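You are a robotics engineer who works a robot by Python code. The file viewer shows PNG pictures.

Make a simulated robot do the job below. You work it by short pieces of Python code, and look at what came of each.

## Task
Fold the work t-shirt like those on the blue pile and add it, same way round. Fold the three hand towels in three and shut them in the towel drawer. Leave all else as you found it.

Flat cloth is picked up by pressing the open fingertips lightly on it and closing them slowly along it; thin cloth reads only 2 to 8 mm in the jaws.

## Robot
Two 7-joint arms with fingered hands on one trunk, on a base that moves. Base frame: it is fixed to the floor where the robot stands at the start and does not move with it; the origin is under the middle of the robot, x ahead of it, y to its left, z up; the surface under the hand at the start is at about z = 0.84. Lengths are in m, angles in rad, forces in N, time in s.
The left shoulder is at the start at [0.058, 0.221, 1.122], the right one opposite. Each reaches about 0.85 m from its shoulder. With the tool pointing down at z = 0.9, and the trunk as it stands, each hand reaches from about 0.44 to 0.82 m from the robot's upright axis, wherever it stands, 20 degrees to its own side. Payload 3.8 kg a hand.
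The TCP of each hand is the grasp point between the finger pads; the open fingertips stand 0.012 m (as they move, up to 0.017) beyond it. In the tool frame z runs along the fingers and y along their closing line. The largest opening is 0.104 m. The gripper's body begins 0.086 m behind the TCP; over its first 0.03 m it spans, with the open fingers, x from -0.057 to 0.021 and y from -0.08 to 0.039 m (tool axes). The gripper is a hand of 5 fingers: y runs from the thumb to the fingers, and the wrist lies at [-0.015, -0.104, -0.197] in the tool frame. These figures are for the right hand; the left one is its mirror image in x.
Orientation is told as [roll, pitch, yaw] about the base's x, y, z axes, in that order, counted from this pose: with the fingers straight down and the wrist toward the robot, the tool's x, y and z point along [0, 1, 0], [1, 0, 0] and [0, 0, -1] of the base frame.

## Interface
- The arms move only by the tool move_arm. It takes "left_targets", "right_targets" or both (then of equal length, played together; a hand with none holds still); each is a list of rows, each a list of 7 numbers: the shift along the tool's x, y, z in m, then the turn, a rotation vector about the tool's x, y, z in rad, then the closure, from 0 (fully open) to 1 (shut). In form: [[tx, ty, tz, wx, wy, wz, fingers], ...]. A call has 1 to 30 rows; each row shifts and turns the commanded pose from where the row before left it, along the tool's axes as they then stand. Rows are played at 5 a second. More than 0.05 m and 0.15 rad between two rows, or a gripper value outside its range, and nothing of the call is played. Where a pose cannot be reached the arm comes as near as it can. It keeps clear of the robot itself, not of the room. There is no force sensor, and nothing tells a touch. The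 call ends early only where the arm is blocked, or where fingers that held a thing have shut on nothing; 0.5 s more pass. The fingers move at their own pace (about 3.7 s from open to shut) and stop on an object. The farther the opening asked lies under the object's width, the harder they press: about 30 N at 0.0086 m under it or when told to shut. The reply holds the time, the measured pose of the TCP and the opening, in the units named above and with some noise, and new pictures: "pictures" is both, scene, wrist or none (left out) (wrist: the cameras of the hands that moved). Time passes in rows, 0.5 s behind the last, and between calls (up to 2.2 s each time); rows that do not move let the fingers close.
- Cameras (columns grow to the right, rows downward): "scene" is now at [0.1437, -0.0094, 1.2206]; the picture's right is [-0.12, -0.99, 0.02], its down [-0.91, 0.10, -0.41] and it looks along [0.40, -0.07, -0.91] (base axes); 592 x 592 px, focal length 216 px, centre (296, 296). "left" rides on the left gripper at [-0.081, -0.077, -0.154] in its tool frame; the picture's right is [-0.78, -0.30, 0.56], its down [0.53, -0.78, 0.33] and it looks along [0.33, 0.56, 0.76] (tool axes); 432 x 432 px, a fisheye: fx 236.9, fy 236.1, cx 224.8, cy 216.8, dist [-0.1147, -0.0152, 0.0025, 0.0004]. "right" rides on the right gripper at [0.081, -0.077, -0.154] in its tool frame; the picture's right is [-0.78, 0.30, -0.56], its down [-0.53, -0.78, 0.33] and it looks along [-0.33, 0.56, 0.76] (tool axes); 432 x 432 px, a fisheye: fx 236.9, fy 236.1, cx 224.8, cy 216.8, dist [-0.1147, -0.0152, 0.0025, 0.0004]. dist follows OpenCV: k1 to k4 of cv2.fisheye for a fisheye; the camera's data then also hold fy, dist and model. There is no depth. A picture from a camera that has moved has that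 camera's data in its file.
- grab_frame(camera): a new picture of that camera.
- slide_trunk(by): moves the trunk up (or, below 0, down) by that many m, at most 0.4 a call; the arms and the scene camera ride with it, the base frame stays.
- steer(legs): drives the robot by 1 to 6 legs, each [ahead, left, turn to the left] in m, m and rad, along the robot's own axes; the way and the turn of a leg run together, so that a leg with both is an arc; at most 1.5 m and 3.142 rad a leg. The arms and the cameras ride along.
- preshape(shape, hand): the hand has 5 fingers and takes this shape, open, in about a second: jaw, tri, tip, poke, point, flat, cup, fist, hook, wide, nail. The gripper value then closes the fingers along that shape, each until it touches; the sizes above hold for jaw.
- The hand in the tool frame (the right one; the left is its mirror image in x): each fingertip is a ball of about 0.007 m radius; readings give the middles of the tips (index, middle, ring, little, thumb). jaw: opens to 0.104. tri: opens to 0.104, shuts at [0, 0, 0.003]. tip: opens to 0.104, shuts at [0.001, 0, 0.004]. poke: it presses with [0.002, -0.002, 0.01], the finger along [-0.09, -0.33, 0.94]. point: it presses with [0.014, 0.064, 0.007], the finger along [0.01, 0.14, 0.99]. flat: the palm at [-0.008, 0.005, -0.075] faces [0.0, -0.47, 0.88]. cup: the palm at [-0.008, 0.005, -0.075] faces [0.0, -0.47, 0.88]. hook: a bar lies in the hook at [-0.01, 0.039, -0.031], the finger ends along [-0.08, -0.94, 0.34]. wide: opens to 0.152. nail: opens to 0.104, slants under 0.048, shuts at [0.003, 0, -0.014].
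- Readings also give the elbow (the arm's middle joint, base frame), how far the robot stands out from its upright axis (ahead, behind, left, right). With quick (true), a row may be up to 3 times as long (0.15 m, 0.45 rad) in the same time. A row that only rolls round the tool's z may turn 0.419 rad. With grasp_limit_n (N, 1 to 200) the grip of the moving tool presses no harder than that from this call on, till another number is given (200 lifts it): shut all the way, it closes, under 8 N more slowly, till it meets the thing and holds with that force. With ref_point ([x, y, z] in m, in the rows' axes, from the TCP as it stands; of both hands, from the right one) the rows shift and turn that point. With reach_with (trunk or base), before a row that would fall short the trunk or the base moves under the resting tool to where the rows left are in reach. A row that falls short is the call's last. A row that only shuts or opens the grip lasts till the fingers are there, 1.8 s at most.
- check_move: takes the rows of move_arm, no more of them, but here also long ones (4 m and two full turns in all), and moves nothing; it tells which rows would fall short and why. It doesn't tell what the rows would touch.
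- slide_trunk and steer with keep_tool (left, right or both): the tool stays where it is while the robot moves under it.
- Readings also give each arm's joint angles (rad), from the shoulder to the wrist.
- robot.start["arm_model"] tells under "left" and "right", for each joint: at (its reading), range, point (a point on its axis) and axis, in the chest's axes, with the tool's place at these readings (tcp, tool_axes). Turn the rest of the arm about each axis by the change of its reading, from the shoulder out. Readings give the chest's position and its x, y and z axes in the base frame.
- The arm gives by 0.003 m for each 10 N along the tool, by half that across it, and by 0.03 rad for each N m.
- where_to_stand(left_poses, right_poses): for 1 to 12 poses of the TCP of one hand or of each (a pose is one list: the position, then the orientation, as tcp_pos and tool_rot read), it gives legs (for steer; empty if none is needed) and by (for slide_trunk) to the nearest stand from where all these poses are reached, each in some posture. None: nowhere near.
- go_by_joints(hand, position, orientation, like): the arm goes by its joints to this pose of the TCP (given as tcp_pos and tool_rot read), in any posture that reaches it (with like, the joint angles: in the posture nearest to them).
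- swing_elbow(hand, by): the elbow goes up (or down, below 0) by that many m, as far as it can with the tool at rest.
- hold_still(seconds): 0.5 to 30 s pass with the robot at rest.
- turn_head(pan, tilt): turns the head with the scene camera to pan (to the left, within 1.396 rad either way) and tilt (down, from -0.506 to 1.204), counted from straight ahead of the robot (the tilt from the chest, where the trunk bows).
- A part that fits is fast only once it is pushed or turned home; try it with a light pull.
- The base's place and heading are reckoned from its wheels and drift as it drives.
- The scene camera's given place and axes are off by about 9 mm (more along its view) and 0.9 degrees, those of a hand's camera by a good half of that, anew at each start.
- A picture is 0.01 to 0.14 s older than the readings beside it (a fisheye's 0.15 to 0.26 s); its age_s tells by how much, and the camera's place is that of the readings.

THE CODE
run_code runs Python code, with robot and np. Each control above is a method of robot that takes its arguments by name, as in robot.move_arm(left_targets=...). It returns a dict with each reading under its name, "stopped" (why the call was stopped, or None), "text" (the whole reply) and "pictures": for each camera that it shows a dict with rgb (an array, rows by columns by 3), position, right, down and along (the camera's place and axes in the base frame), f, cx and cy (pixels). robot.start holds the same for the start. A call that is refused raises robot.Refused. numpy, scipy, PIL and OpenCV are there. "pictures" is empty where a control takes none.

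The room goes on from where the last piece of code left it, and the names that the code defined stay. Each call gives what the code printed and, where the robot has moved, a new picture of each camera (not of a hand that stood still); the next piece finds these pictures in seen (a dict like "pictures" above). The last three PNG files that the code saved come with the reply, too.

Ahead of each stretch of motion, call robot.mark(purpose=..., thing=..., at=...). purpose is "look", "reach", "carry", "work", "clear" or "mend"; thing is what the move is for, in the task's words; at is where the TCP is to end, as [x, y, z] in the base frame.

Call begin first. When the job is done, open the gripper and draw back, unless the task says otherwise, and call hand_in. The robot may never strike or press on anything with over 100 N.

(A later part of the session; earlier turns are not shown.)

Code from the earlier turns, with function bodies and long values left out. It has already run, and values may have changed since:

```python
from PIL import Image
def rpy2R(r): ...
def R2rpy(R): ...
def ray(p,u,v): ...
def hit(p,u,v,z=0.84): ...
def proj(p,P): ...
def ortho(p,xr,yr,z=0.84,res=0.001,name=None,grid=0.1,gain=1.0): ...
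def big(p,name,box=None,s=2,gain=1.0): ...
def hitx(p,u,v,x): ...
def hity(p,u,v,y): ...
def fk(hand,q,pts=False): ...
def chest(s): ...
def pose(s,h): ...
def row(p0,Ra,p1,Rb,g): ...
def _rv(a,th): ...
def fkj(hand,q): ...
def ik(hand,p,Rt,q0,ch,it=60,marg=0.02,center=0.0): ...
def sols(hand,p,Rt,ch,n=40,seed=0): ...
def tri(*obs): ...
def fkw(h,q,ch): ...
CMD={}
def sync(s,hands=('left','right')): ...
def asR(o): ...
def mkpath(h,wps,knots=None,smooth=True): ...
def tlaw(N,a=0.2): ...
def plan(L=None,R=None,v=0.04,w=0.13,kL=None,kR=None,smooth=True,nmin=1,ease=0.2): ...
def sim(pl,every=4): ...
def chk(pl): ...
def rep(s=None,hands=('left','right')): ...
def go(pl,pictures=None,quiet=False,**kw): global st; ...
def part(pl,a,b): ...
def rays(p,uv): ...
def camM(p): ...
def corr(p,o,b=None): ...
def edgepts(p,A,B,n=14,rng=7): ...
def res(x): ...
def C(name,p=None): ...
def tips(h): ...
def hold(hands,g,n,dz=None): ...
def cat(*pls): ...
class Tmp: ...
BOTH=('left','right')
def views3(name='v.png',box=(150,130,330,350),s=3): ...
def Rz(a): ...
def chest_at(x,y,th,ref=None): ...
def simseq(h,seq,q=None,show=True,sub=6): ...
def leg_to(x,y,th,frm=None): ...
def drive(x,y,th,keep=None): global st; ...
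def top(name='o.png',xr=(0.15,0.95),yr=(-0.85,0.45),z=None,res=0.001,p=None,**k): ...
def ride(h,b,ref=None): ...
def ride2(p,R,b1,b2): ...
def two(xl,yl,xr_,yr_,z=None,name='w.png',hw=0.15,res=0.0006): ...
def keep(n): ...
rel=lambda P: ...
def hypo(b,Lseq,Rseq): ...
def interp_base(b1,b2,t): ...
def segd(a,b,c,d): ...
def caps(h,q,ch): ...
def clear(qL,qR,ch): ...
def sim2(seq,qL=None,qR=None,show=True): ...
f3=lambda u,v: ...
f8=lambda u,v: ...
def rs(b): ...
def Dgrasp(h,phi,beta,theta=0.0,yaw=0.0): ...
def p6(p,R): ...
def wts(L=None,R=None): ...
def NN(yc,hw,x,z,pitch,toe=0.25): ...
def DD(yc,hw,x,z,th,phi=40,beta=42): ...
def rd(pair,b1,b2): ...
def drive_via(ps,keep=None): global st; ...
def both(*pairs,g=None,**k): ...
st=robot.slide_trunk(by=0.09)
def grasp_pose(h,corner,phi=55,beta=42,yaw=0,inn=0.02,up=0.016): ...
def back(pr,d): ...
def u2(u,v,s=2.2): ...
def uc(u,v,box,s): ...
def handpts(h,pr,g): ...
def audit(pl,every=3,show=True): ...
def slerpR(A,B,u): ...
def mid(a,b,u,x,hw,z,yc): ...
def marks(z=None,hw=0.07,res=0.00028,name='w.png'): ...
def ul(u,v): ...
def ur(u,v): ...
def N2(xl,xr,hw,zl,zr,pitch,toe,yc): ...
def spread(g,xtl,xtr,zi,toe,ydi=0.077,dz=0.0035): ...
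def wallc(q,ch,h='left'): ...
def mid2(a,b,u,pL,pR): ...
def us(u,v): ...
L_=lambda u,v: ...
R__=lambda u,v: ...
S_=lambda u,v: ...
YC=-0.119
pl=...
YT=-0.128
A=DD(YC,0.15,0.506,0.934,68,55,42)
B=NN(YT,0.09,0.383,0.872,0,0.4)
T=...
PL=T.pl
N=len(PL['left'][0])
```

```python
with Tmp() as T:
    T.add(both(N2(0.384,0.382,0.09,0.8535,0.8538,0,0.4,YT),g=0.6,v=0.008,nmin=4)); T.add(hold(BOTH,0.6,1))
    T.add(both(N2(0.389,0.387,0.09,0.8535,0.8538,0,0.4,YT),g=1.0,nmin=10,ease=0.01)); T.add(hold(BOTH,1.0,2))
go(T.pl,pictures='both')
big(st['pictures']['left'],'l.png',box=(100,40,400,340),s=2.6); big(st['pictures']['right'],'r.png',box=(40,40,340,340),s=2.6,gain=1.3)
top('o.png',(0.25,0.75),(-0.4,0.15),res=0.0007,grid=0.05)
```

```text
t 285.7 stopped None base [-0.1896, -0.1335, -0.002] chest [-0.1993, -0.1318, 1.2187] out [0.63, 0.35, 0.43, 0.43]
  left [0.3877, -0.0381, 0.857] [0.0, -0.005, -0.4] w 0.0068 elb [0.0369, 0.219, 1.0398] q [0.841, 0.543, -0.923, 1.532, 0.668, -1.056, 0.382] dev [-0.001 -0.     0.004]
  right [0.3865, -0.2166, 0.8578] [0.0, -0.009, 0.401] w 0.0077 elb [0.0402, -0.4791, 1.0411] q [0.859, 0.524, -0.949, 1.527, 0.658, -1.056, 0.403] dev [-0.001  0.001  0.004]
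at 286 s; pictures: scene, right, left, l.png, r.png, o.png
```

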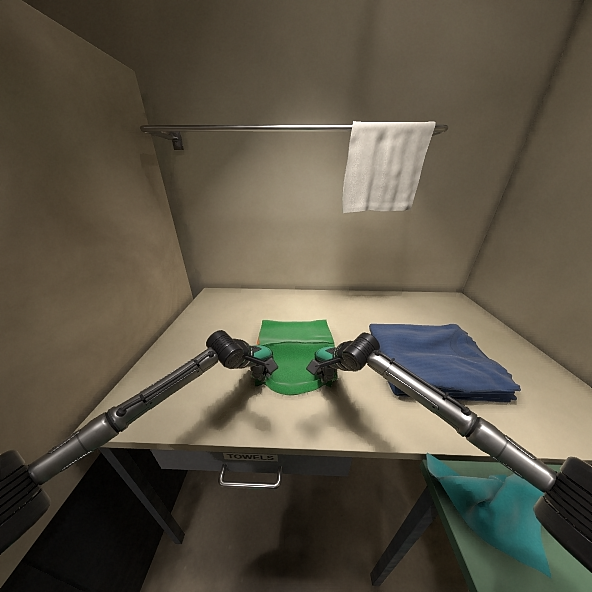

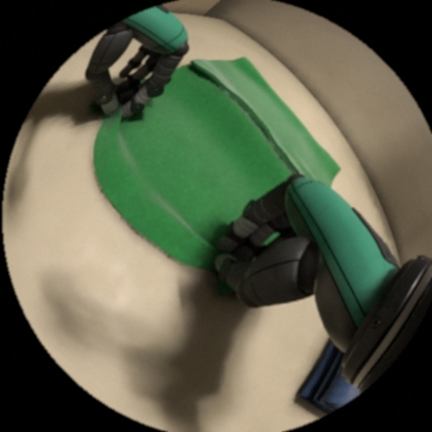

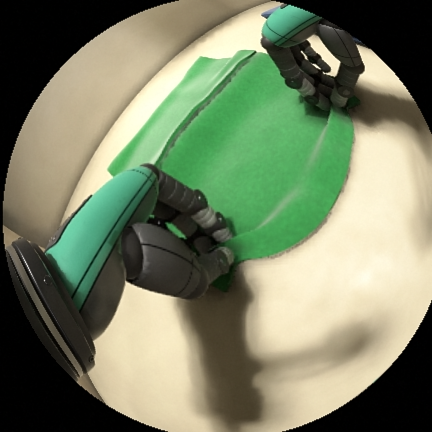

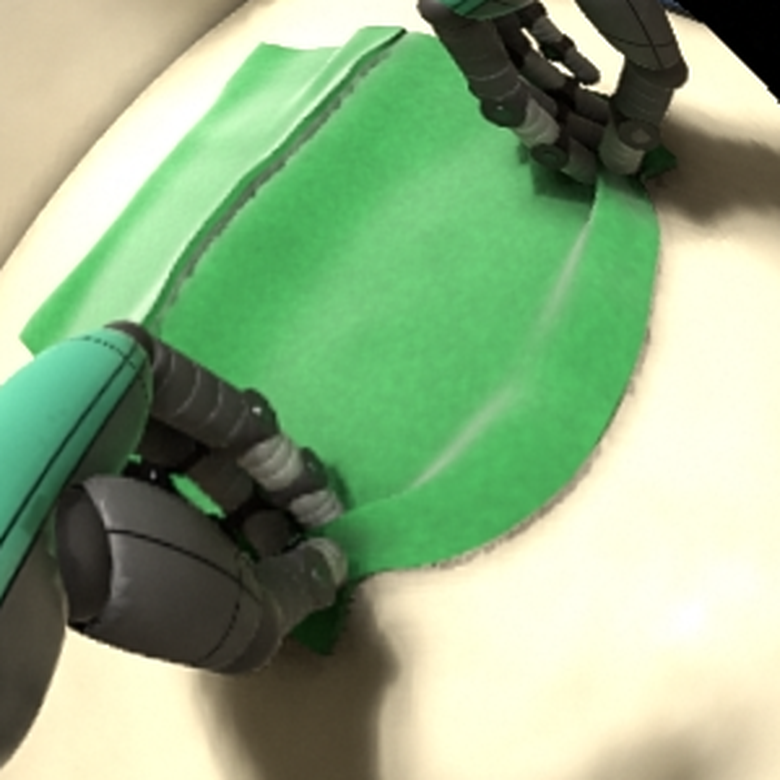

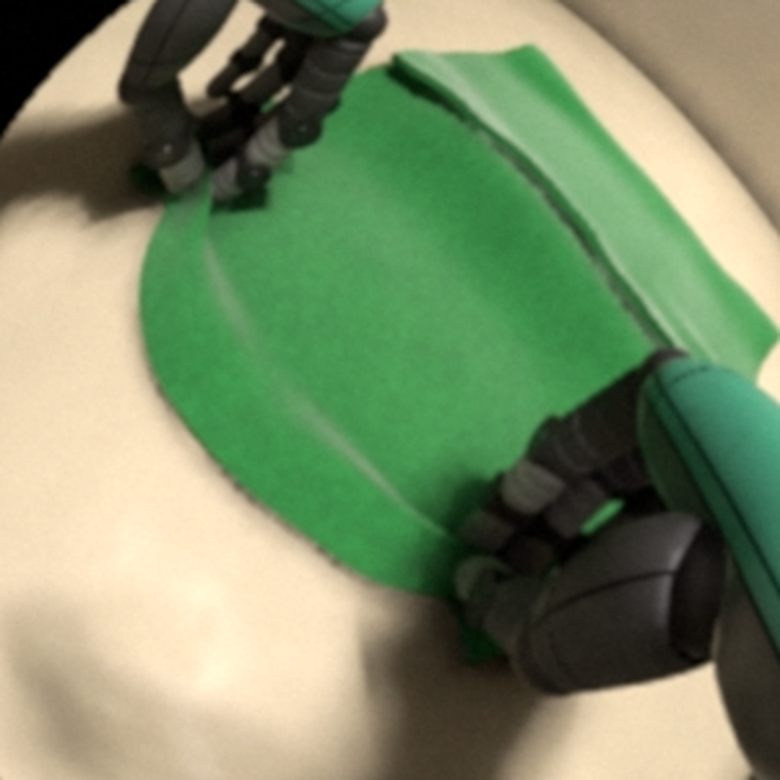

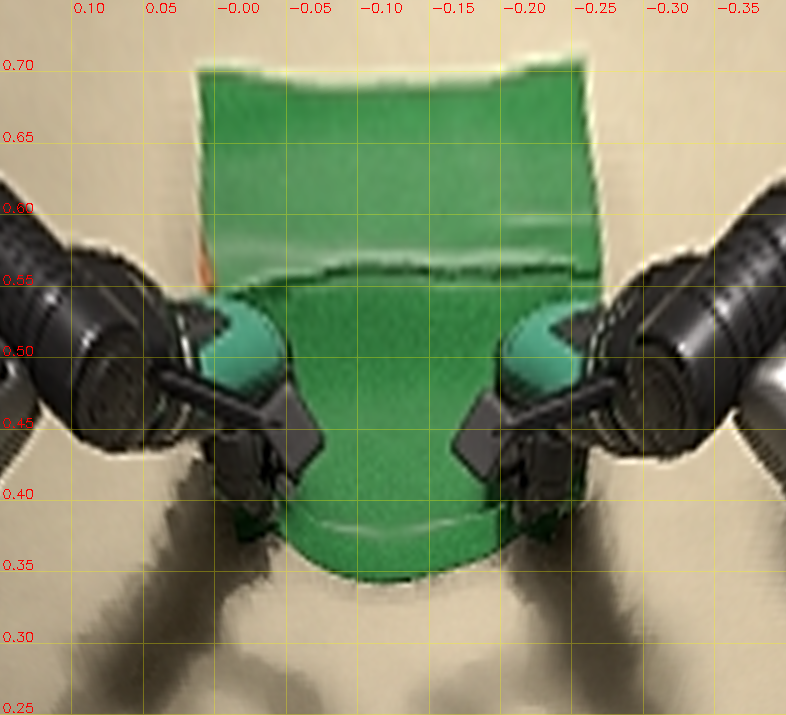

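```python
robot.mark(purpose='work',thing='green hand towel',at=[0.587,YT+0.09,0.903])
pl=both(NN(YT,0.091,0.398,0.912,0,0.4),NN(YT+0.002,0.092,0.446,0.970,0.03,0.42),g=1.0,v=0.016)
ok=go(pl)
b1=tuple(st['robot x, y, heading'])
if ok: ok=drive(b1[0]+0.096,b1[1],b1[2])
for h in BOTH: CMD[h][2]=1.0
YT2=-0.124
if ok:
    pl=both(NN(YT2,0.092,0.573,0.940,0.08,0.42),NN(YT2,0.092,0.587,0.903,0.10,0.42),g=1.0,v=0.016)
    if chk(pl): go(pl,pictures='both')
    big(st['pictures']['left'],'l.png',box=(120,20,432,380),s=2.5); big(st['pictures']['right'],'r.png',box=(0,20,312,380),s=2.5)
    top('o.png',(0.40,0.75),(-0.35,0.1),res=0.0006,grid=0.05,z=0.875)
```

```text
t 288.4 stopped None base [-0.1897, -0.1336, -0.002] chest [-0.1981, -0.132, 1.2187] out [0.69, 0.35, 0.4, 0.39]
  left [0.4453, -0.0339, 0.9708] [0.002, 0.029, -0.417] w 0.0052 elb [0.0889, 0.189, 1.0931] q [1.112, 0.426, -0.85, 1.326, 0.831, -1.26, 0.216] dev [-0.001  0.     0.001]
  right [0.4454, -0.2184, 0.9702] [0.0, 0.035, 0.421] w 0.0074 elb [0.0919, -0.4451, 1.096] q [1.131, 0.393, -0.874, 1.302, 0.827, -1.257, 0.229] dev [-0.001 -0.     0.   ]
t 290.4 stopped None base [-0.096, -0.1337, -0.003] chest [-0.1022, -0.1319, 1.219] out [0.69, 0.38, 0.4, 0.39]
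  left [0.5408, -0.0339, 0.9701] [0.002, 0.029, -0.417] w 0.0052 elb [0.1839, 0.1889, 1.093] q [1.112, 0.426, -0.85, 1.33, 0.829, -1.26, 0.22] dev [0.095 0.    0.   ]
  right [0.5409, -0.2182, 0.9691] [0.002, 0.031, 0.42] w 0.0074 elb [0.186, -0.4459, 1.0949] q [1.127, 0.396, -0.873, 1.307, 0.827, -1.251, 0.229] dev [ 0.095 -0.    -0.001]
CHECK: every row is in reach
t 292.4 stopped None base [-0.0963, -0.1337, -0.001] chest [-0.104, -0.1319, 1.2188] out [0.74, 0.38, 0.34, 0.34]
  left [0.5853, -0.032, 0.9035] [0.0, 0.098, -0.419] w 0.0052 elb [0.205, 0.13, 1.1051] q [1.185, 0.22, -0.873, 0.829, 0.848, -1.1, 0.0] dev [-0.002  0.     0.001]
  right [0.5857, -0.2158, 0.9045] [-0.002, 0.093, 0.425] w 0.0074 elb [0.2059, -0.3831, 1.1078] q [1.201, 0.18, -0.894, 0.798, 0.845, -1.087, 0.014] dev [-0.001  0.     0.002]
at 292 s; pictures: scene, right, left, l.png, r.png, o.png
```

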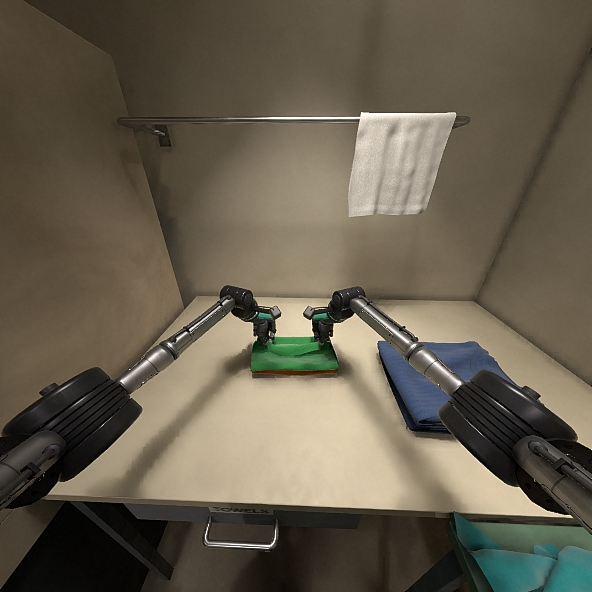

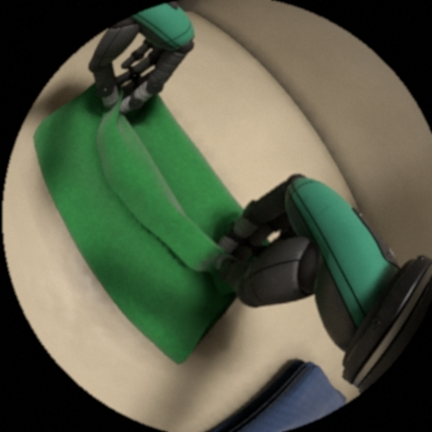

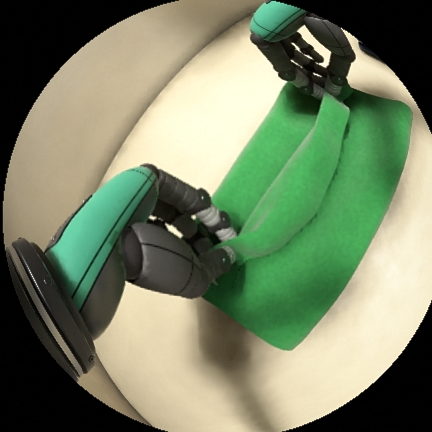

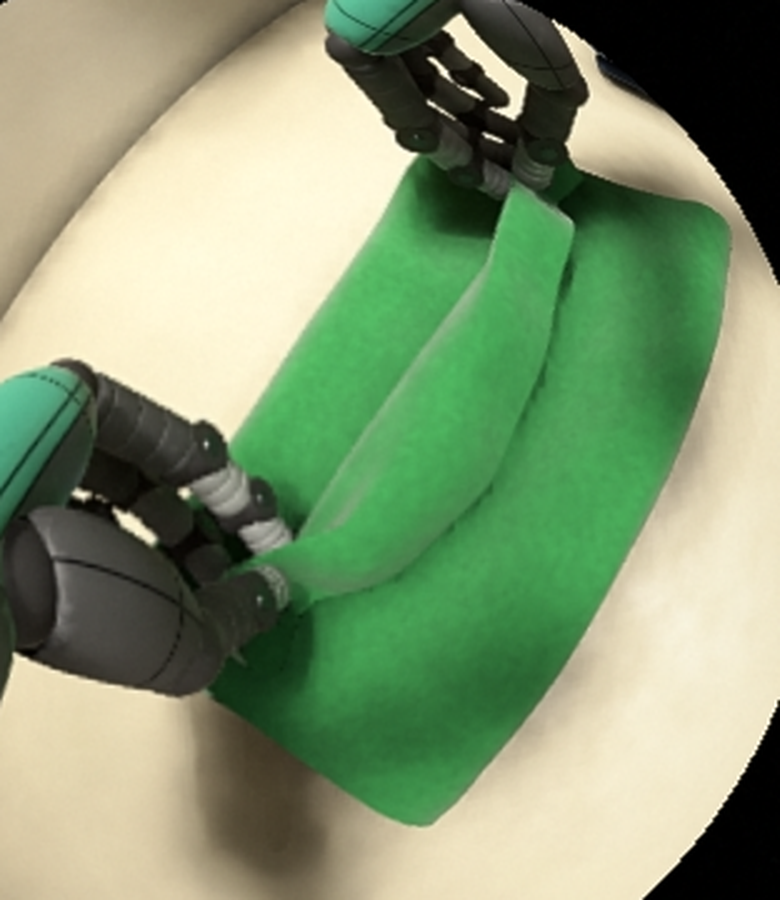

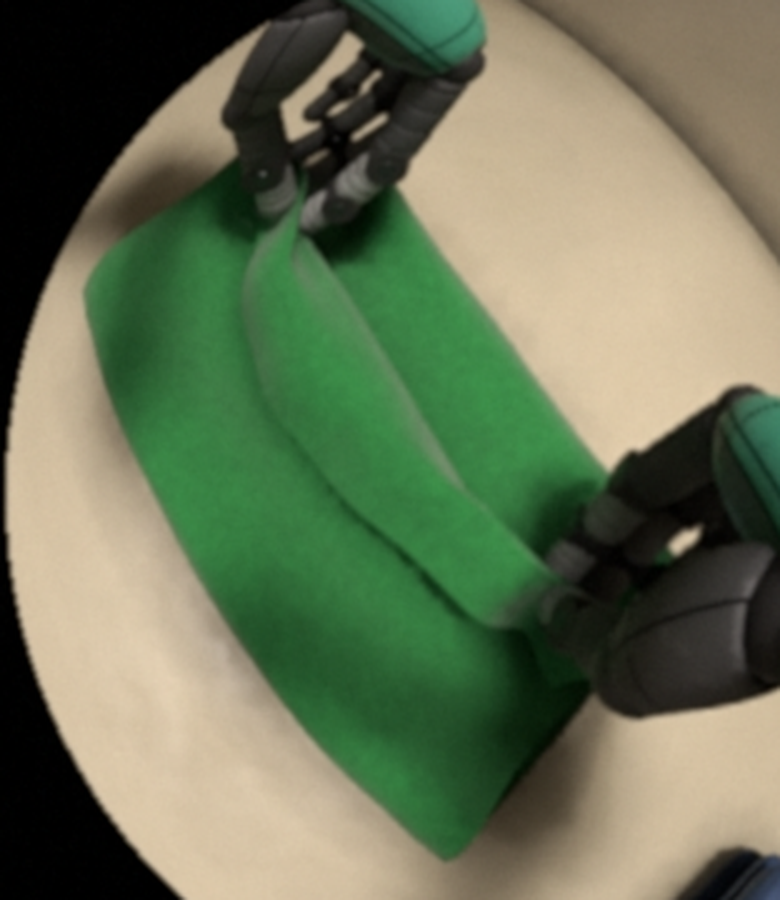

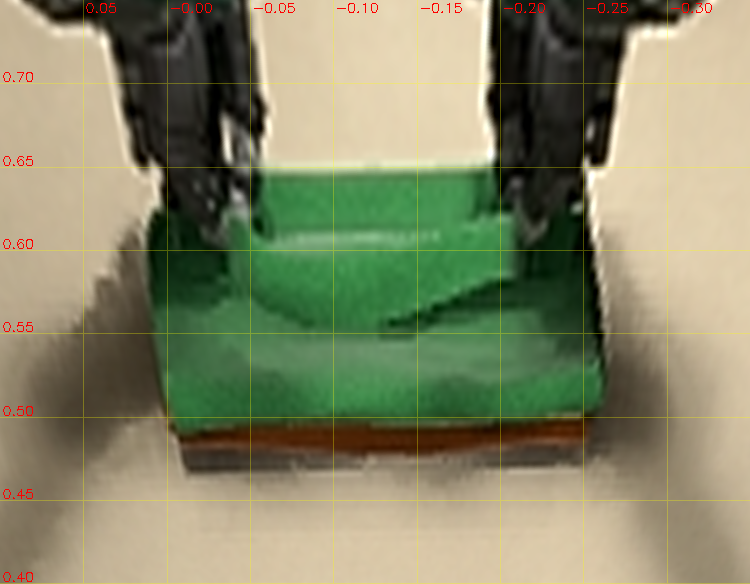

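```python
robot.mark(purpose='clear',thing='green hand towel',at=[0.595,YT2+0.09,0.932])
pl=both(NN(YT2,0.092,0.597,0.904,0.07,0.42),NN(YT2,0.092,0.606,0.914,0.02,0.43),NN(YT2,0.09,0.598,0.934,-0.04,0.45),g=[0.82,0.68,0.72],kn=[0.4,0.72,1],nmin=10,ease=0.1)
if chk(pl): go(pl,pictures='both')
big(st['pictures']['left'],'l.png',box=(120,20,432,400),s=2.4); big(st['pictures']['right'],'r.png',box=(0,20,312,400),s=2.4)
def hemview(zs=(0.875,0.887),xr=(0.46,0.68),yr=(-0.28,0.04)):
    P=st['pictures']; cl,cr,cs=C('left',P['left']),C('right',P['right']),C('scene',P['scene']); rows=[]
    for z in zs:
        rows.append(np.hstack([np.array(ortho(c,xr,yr,z=z,res=0.0007,grid=0.05,gain=g)) for c,g in ((cs,1.1),(cl,1),(cr,1.25))]))
    Image.fromarray(np.vstack(rows)).save('w.png')
hemview()
```

```text
CHECK: every row is in reach
t 295.6 stopped None base [-0.0963, -0.1337, -0.003] chest [-0.1037, -0.1319, 1.2188] out [0.76, 0.38, 0.36, 0.35]
  left [0.5959, -0.0342, 0.9347] [0.002, -0.035, -0.448] w 0.0279 elb [0.1979, 0.1501, 1.0979] q [1.15, 0.288, -0.834, 0.977, 0.845, -1.044, 0.005] dev [-0.002 -0.     0.001]
  right [0.5979, -0.214, 0.9344] [0.0, -0.042, 0.45] w 0.0296 elb [0.2, -0.4038, 1.101] q [1.168, 0.248, -0.855, 0.941, 0.838, -1.025, 0.019] dev [-0.  0.  0.]
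at 296 s; pictures: scene, right, left, l.png, r.png, w.png
```

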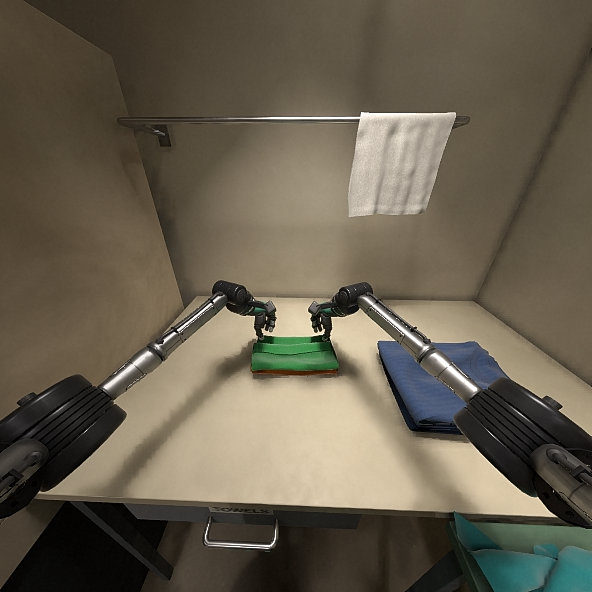

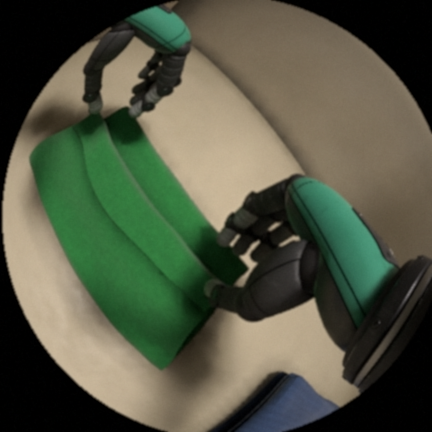

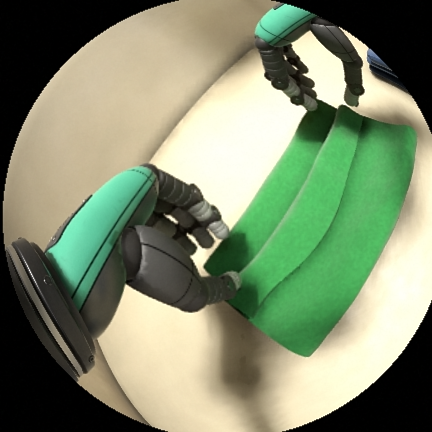

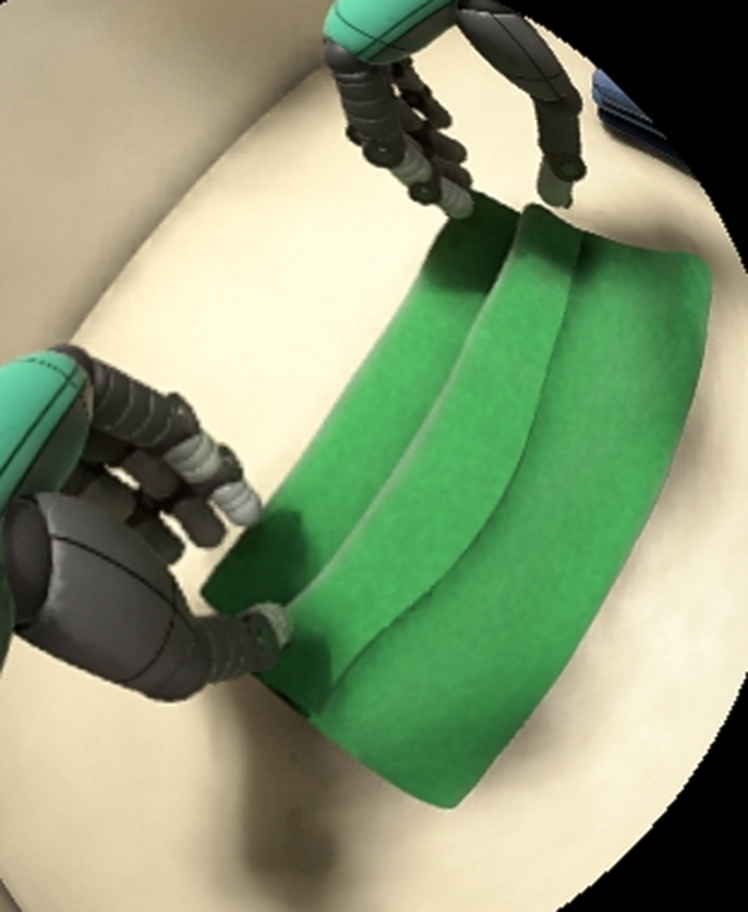

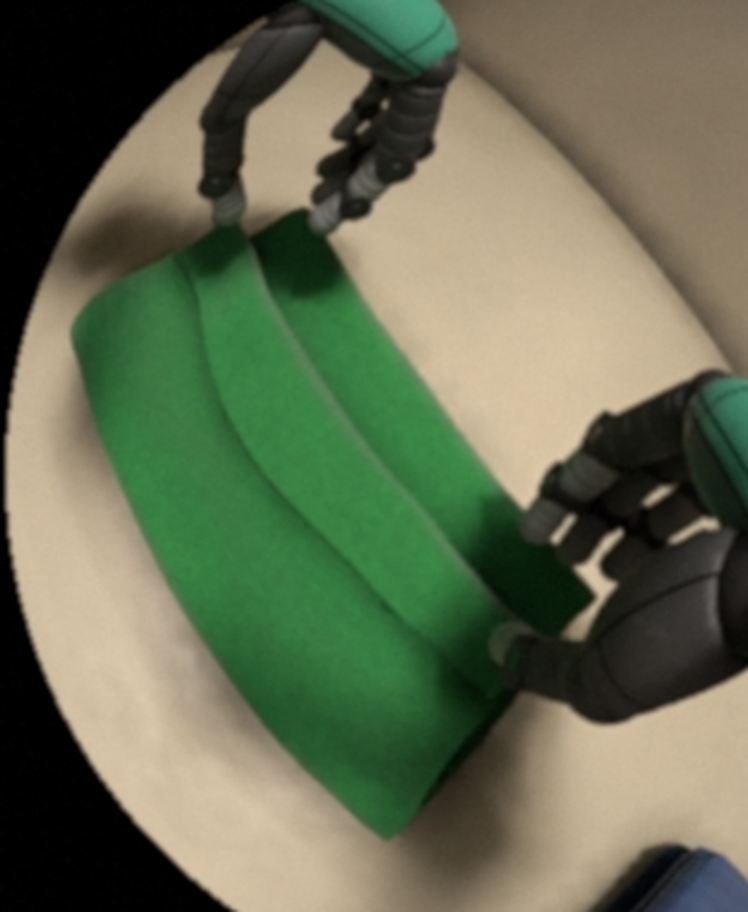

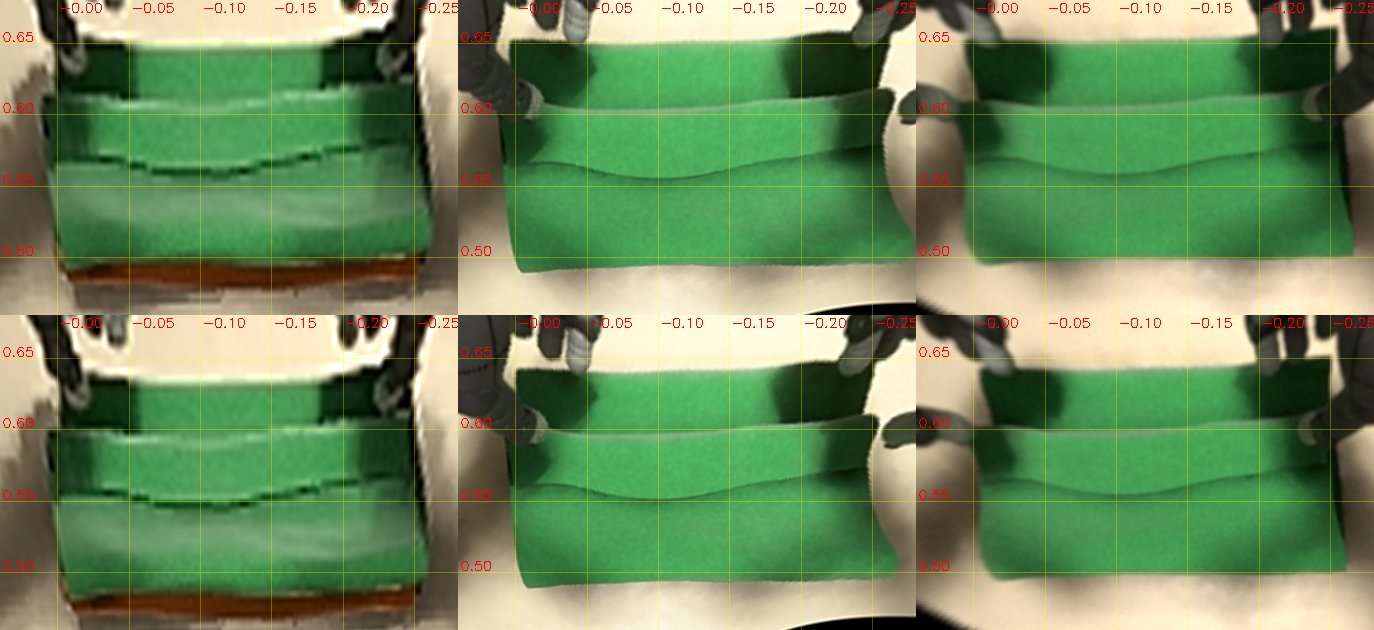

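```python
YH=-0.121
def smooth_out(xtl,xtr,zi,dzend=-0.002):
    gs=[0.86,0.7,0.5,0.3,0.12]; toes=[0.46,0.44,0.40,0.36,0.32]
    ks=[spread(g,xtl,xtr,(zi[0]+dzend*i/4,zi[1]+dzend*i/4),t,ydi=0.076+0.006*(0.86-g),dz=0.0025) for i,(g,t) in enumerate(zip(gs,toes))]
    up=tuple((p+[0.004,0,0.022],R) for p,R in ks[0])
    with Tmp() as T:
        T.add(both(up,ks[0],g=0.86,kn=[0.55,1],v=0.016,nmin=7))
        n1=len(T.pl['left'][0])
        T.add(both(*ks[1:],g=gs[1:],kn=[0.22,0.49,0.76,1],nmin=15,ease=0.05))
    return T.pl,n1,ks
PL,n1,ks=smooth_out(0.547,0.555,(0.875,0.876))
audit(PL,4)
robot.mark(purpose='work',thing='green hand towel',at=[float(v) for v in ks[-1][0][0]])
if chk(PL):
    go(part(PL,0,n1),pictures='both'); print(tips('left').round(3),tips('right').round(3)); marks(z=0.875)
```

```text
Traceback (most recent call last):
  File "code132", line 12, in <module>
    PL,n1,ks=smooth_out(0.547,0.555,(0.875,0.876))
             ~~~~~~~~~~^^^^^^^^^^^^^^^^^^^^^^^^^^^
  File "code132", line 9, in smooth_out
    n1=len(T.pl['left'][0])
           ^^^^
AttributeError: 'Tmp' object has no attribute 'pl'. Did you mean: 'pls'?
at 296 s; pictures: none, as the robot has not moved
```

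```python
print({h:(CMD[h][0],CMD[h][2]) for h in BOTH})
def smooth_out(xtl,xtr,zi,dzend=-0.002):
    gs=[0.86,0.7,0.5,0.3,0.12]; toes=[0.46,0.44,0.40,0.36,0.32]
    ks=[spread(g,xtl,xtr,(zi[0]+dzend*i/4,zi[1]+dzend*i/4),t,ydi=0.076+0.006*(0.86-g),dz=0.0025) for i,(g,t) in enumerate(zip(gs,toes))]
    up=tuple((p+[0.004,0,0.022],R) for p,R in ks[0])
    with Tmp() as T:
        a=both(up,ks[0],g=0.86,kn=[0.55,1],v=0.016,nmin=7); T.add(a); n1=len(a['left'][0])
        T.add(both(*ks[1:],g=gs[1:],kn=[0.22,0.49,0.76,1],nmin=15,ease=0.05))
    return T.pl,n1,ks
PL,n1,ks=smooth_out(0.547,0.555,(0.875,0.876))
audit(PL,4)
robot.mark(purpose='work',thing='green hand towel',at=[float(v) for v in ks[-1][0][0]])
if abs(CMD['left'][0][2]-0.934)<0.002 and chk(PL):
    go(part(PL,0,n1),pictures='both'); print(tips('left').round(3),tips('right').round(3)); marks(z=0.875)
```

```text
{'left': (array([ 0.598, -0.034,  0.934]), 0.72), 'right': (array([ 0.598, -0.214,  0.934]), 0.72)}
3  l [ 0.565 -0.033  0.903] g0.85 q [ 1.    0.4  -0.84  1.2   0.8  -0.98  0.09] elb [0.17 0.18 1.06] low 0.891 r [ 0.573 -0.209  0.904] g0.85 q [ 1.04  0.33 -0.87  1.13  0.78 -0.97  0.1 ] elb [ 0.18 -0.43  1.07] low 0.892 0.046
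7  l [ 0.56  -0.033  0.878] g0.86 q [ 0.96  0.4  -0.85  1.19  0.78 -0.93  0.09] elb [0.16 0.18 1.06] low 0.866 r [ 0.568 -0.209  0.879] g0.86 q [ 1.    0.33 -0.88  1.12  0.77 -0.92  0.1 ] elb [ 0.17 -0.43  1.06] low 0.867 0.046
11  l [ 0.57  -0.028  0.877] g0.67 q [ 1.    0.36 -0.85  1.11  0.79 -0.96  0.08] elb [0.17 0.17 1.06] low 0.866 r [ 0.578 -0.214  0.878] g0.67 q [ 1.04  0.29 -0.88  1.03  0.78 -0.94  0.09] elb [ 0.18 -0.42  1.07] low 0.867 0.046
15  l [ 0.58  -0.024  0.877] g0.47 q [ 1.03  0.33 -0.85  1.04  0.77 -0.96  0.09] elb [0.18 0.16 1.07] low 0.865 r [ 0.588 -0.218  0.878] g0.47 q [ 1.08  0.25 -0.88  0.95  0.77 -0.94  0.1 ] elb [ 0.19 -0.41  1.08] low 0.866 0.044
19  l [ 0.59  -0.02   0.876] g0.27 q [ 1.06  0.3  -0.85  0.96  0.76 -0.95  0.11] elb [0.19 0.15 1.07] low 0.865 r [ 0.598 -0.222  0.877] g0.27 q [ 1.11  0.22 -0.88  0.86  0.75 -0.93  0.11] elb [ 0.19 -0.39  1.08] low 0.866 0.042
22  l [ 0.598 -0.018  0.876] g0.12 q [ 1.08  0.27 -0.85  0.9   0.74 -0.94  0.12] elb [0.19 0.14 1.08] low 0.864 r [ 0.606 -0.224  0.877] g0.12 q [ 1.13  0.19 -0.88  0.79  0.74 -0.91  0.12] elb [ 0.2  -0.39  1.09] low 0.865 0.039
rows 23 minclear (np.float64(0.039), 'cam', 'cam') err 0.0002 Lelb ymax 0.182 zmin 1.055 Relb ymin -0.427 zmin 1.061
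CHECK: every row is in reach
t 297.7 stopped None base [-0.0963, -0.1337, -0.003] chest [-0.1045, -0.132, 1.2187] out [0.72, 0.38, 0.4, 0.38]
  left [0.5588, -0.0332, 0.8801] [0.002, -0.084, -0.464] w 0.0153 elb [0.1648, 0.1841, 1.058] q [0.97, 0.408, -0.869, 1.203, 0.798, -0.932, 0.096] dev [-0.002 -0.     0.002]
  right [0.5681, -0.2091, 0.8812] [0.0, -0.087, 0.459] w 0.0139 elb [0.1751, -0.429, 1.0641] q [1.014, 0.339, -0.902, 1.124, 0.784, -0.913, 0.115] dev [-0.    -0.     0.002]
[[ 0.567 -0.044  0.877]
 [ 0.576 -0.029  0.877]
 [ 0.584 -0.015  0.881]
 [ 0.591 -0.002  0.894]
 [ 0.547 -0.026  0.877]] [[ 0.578 -0.197  0.878]
 [ 0.586 -0.213  0.878]
 [ 0.594 -0.228  0.882]
 [ 0.601 -0.241  0.895]
 [ 0.556 -0.215  0.877]]
at 298 s; pictures: scene, right, left, w.png
```

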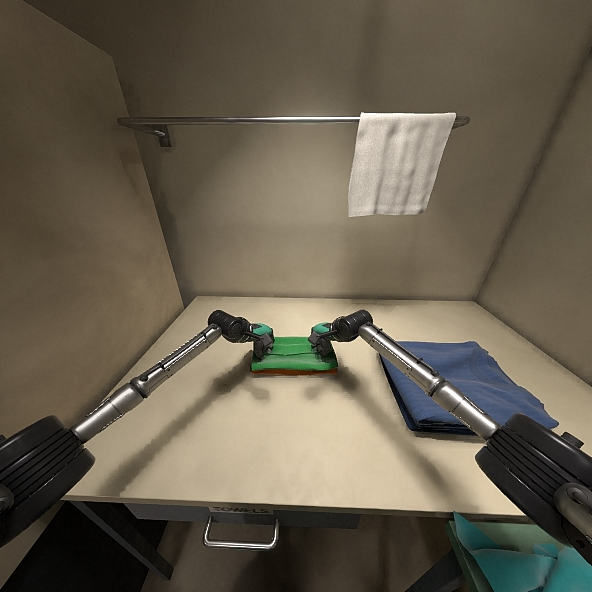

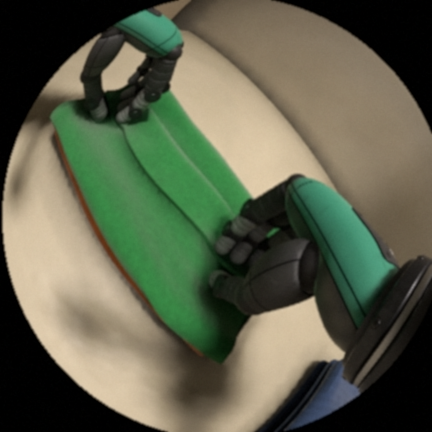

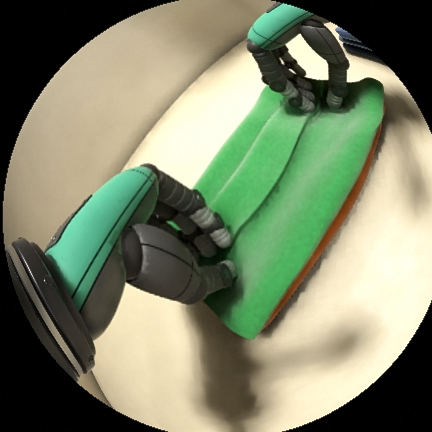

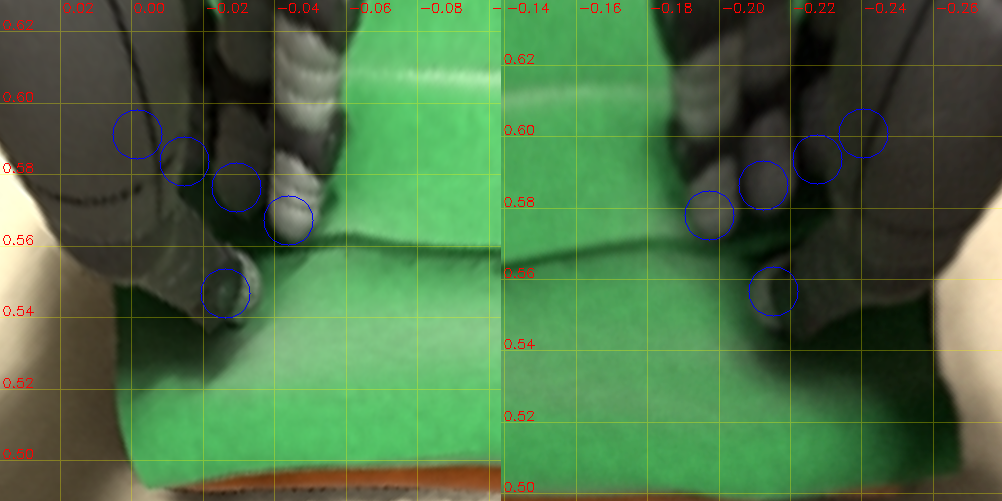

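```python
go(part(PL,n1,len(PL['left'][0])),pictures='both')
print(tips('left').round(3),tips('right').round(3))
big(st['pictures']['left'],'l.png',box=(120,20,432,380),s=2.5); big(st['pictures']['right'],'r.png',box=(0,20,312,380),s=2.5,gain=1.2)
```

```text
t 302.1 stopped None base [-0.0962, -0.1337, -0.001] chest [-0.104, -0.1319, 1.2187] out [0.77, 0.38, 0.36, 0.34]
  left [0.5975, -0.0181, 0.8759] [-0.001, -0.026, -0.321] w 0.0896 elb [0.19, 0.1459, 1.0801] q [1.086, 0.278, -0.866, 0.908, 0.756, -0.934, 0.129] dev [-0.001  0.     0.   ]
  right [0.6058, -0.224, 0.8788] [0.002, -0.021, 0.326] w 0.0852 elb [0.199, -0.3872, 1.0918] q [1.143, 0.192, -0.895, 0.787, 0.764, -0.911, 0.117] dev [-0.    -0.     0.002]
[[ 0.646 -0.041  0.872]
 [ 0.651 -0.024  0.873]
 [ 0.657 -0.009  0.876]
 [ 0.658  0.006  0.892]
 [ 0.547 -0.001  0.872]] [[ 0.646 -0.204  0.875]
 [ 0.654 -0.22   0.876]
 [ 0.657 -0.235  0.88 ]
 [ 0.662 -0.251  0.893]
 [ 0.567 -0.237  0.873]]
at 302 s; pictures: scene, right, left, l.png, r.png
```

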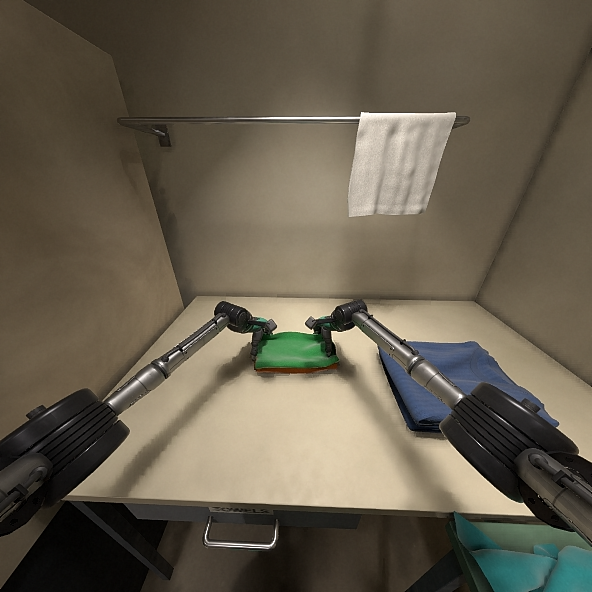

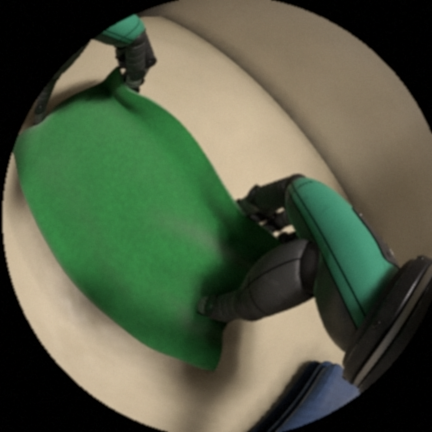

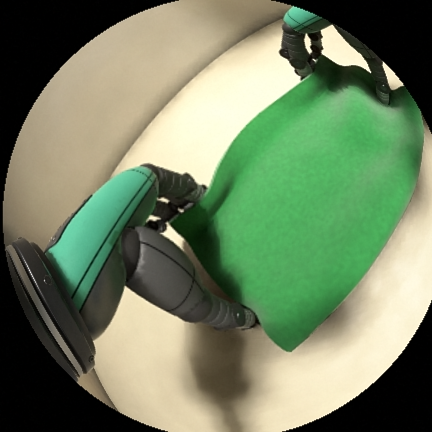

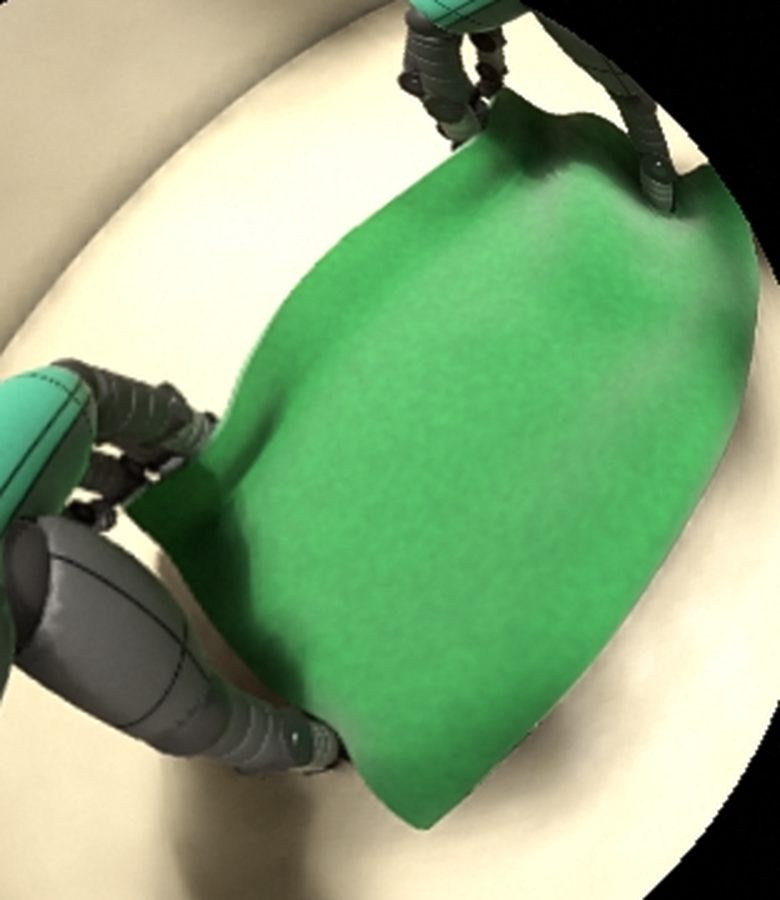

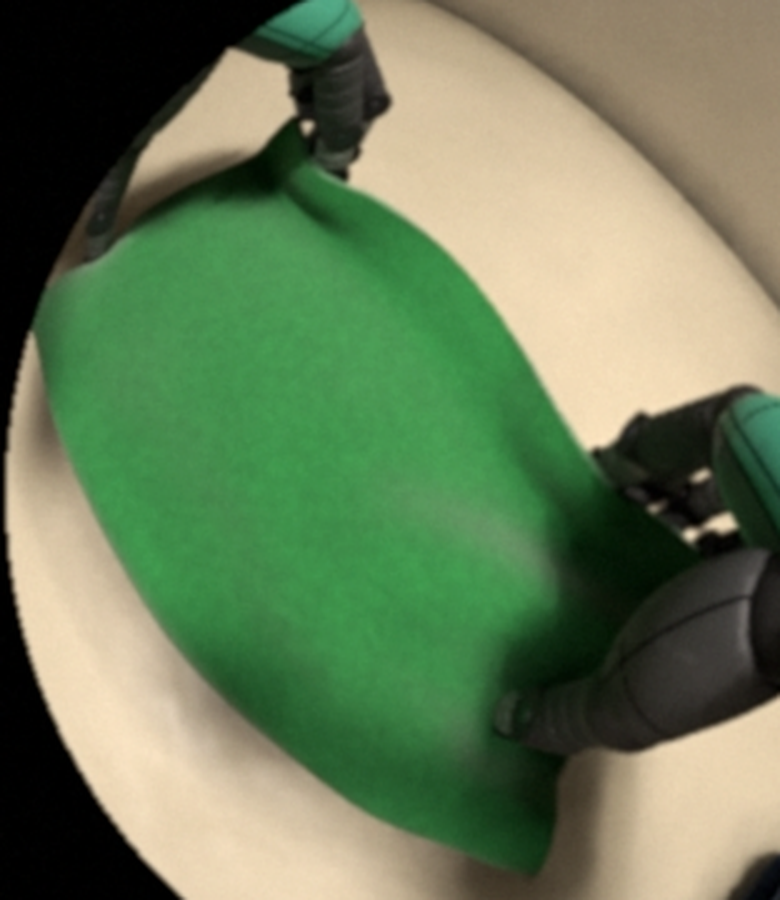

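```python
robot.mark(purpose='clear',thing='green hand towel',at=[0.615,YH+0.115,0.95])
k0=N2(0.606,0.613,0.103,0.884,0.886,0.05,0.32,YH); k1=N2(0.620,0.624,0.104,0.895,0.897,0.0,0.32,YH); k2=N2(0.618,0.618,0.115,0.955,0.955,-0.15,0.25,YH)
pl=both(k0,k1,k2,g=[0.1,0.08,0.15],kn=[0.25,0.5,1],nmin=9,v=0.02,ease=0.12)
audit(pl,3)
if chk(pl): go(pl,pictures='both')
big(st['pictures']['left'],'l.png',box=(150,60,432,400),s=2.5); big(st['pictures']['right'],'r.png',box=(0,60,282,400),s=2.5,gain=1.1)
hemview((0.865,0.88),(0.46,0.70))
```

```text
2  l [ 0.61  -0.018  0.887] g0.09 q [ 1.2   0.17 -0.86  0.67  0.81 -0.97  0.03] elb [0.21 0.12 1.11] low 0.873 r [ 0.616 -0.224  0.889] g0.09 q [ 1.26  0.08 -0.88  0.53  0.82 -0.93  0.01] elb [ 0.21 -0.35  1.12] low 0.875 0.033
5  l [ 0.62  -0.015  0.91 ] g0.10 q [ 1.17  0.24 -0.85  0.81  0.78 -0.94  0.09] elb [0.2  0.13 1.1 ] low 0.897 r [ 0.624 -0.227  0.912] g0.10 q [ 1.21  0.17 -0.88  0.73  0.78 -0.92  0.1 ] elb [ 0.21 -0.38  1.11] low 0.899 0.045
8  l [ 0.618 -0.006  0.955] g0.15 q [ 1.13  0.35 -0.84  1.06  0.69 -0.97  0.26] elb [0.19 0.17 1.1 ] low 0.937 r [ 0.618 -0.236  0.955] g0.15 q [ 1.16  0.31 -0.88  1.04  0.68 -0.97  0.3 ] elb [ 0.2  -0.42  1.1 ] low 0.937 0.058
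rows 9 minclear (np.float64(0.032), 'cam', 'cam') err 0.0002 Lelb ymax 0.168 zmin 1.090 Relb ymin -0.421 zmin 1.099
CHECK: every row is in reach
t 304.6 stopped None base [-0.0963, -0.1337, -0.003] chest [-0.104, -0.132, 1.2187] out [0.78, 0.38, 0.38, 0.37]
  left [0.6175, -0.0057, 0.9548] [-0.004, -0.152, -0.246] w 0.0909 elb [0.1909, 0.1679, 1.092] q [1.121, 0.349, -0.817, 1.072, 0.681, -0.977, 0.258] dev [-0.001  0.    -0.   ]
  right [0.6171, -0.2368, 0.9555] [-0.002, -0.148, 0.251] w 0.0868 elb [0.1951, -0.42, 1.097] q [1.147, 0.304, -0.859, 1.045, 0.663, -0.977, 0.297] dev [-0.001 -0.001  0.001]
at 305 s; pictures: scene, right, left, l.png, r.png, w.png
```

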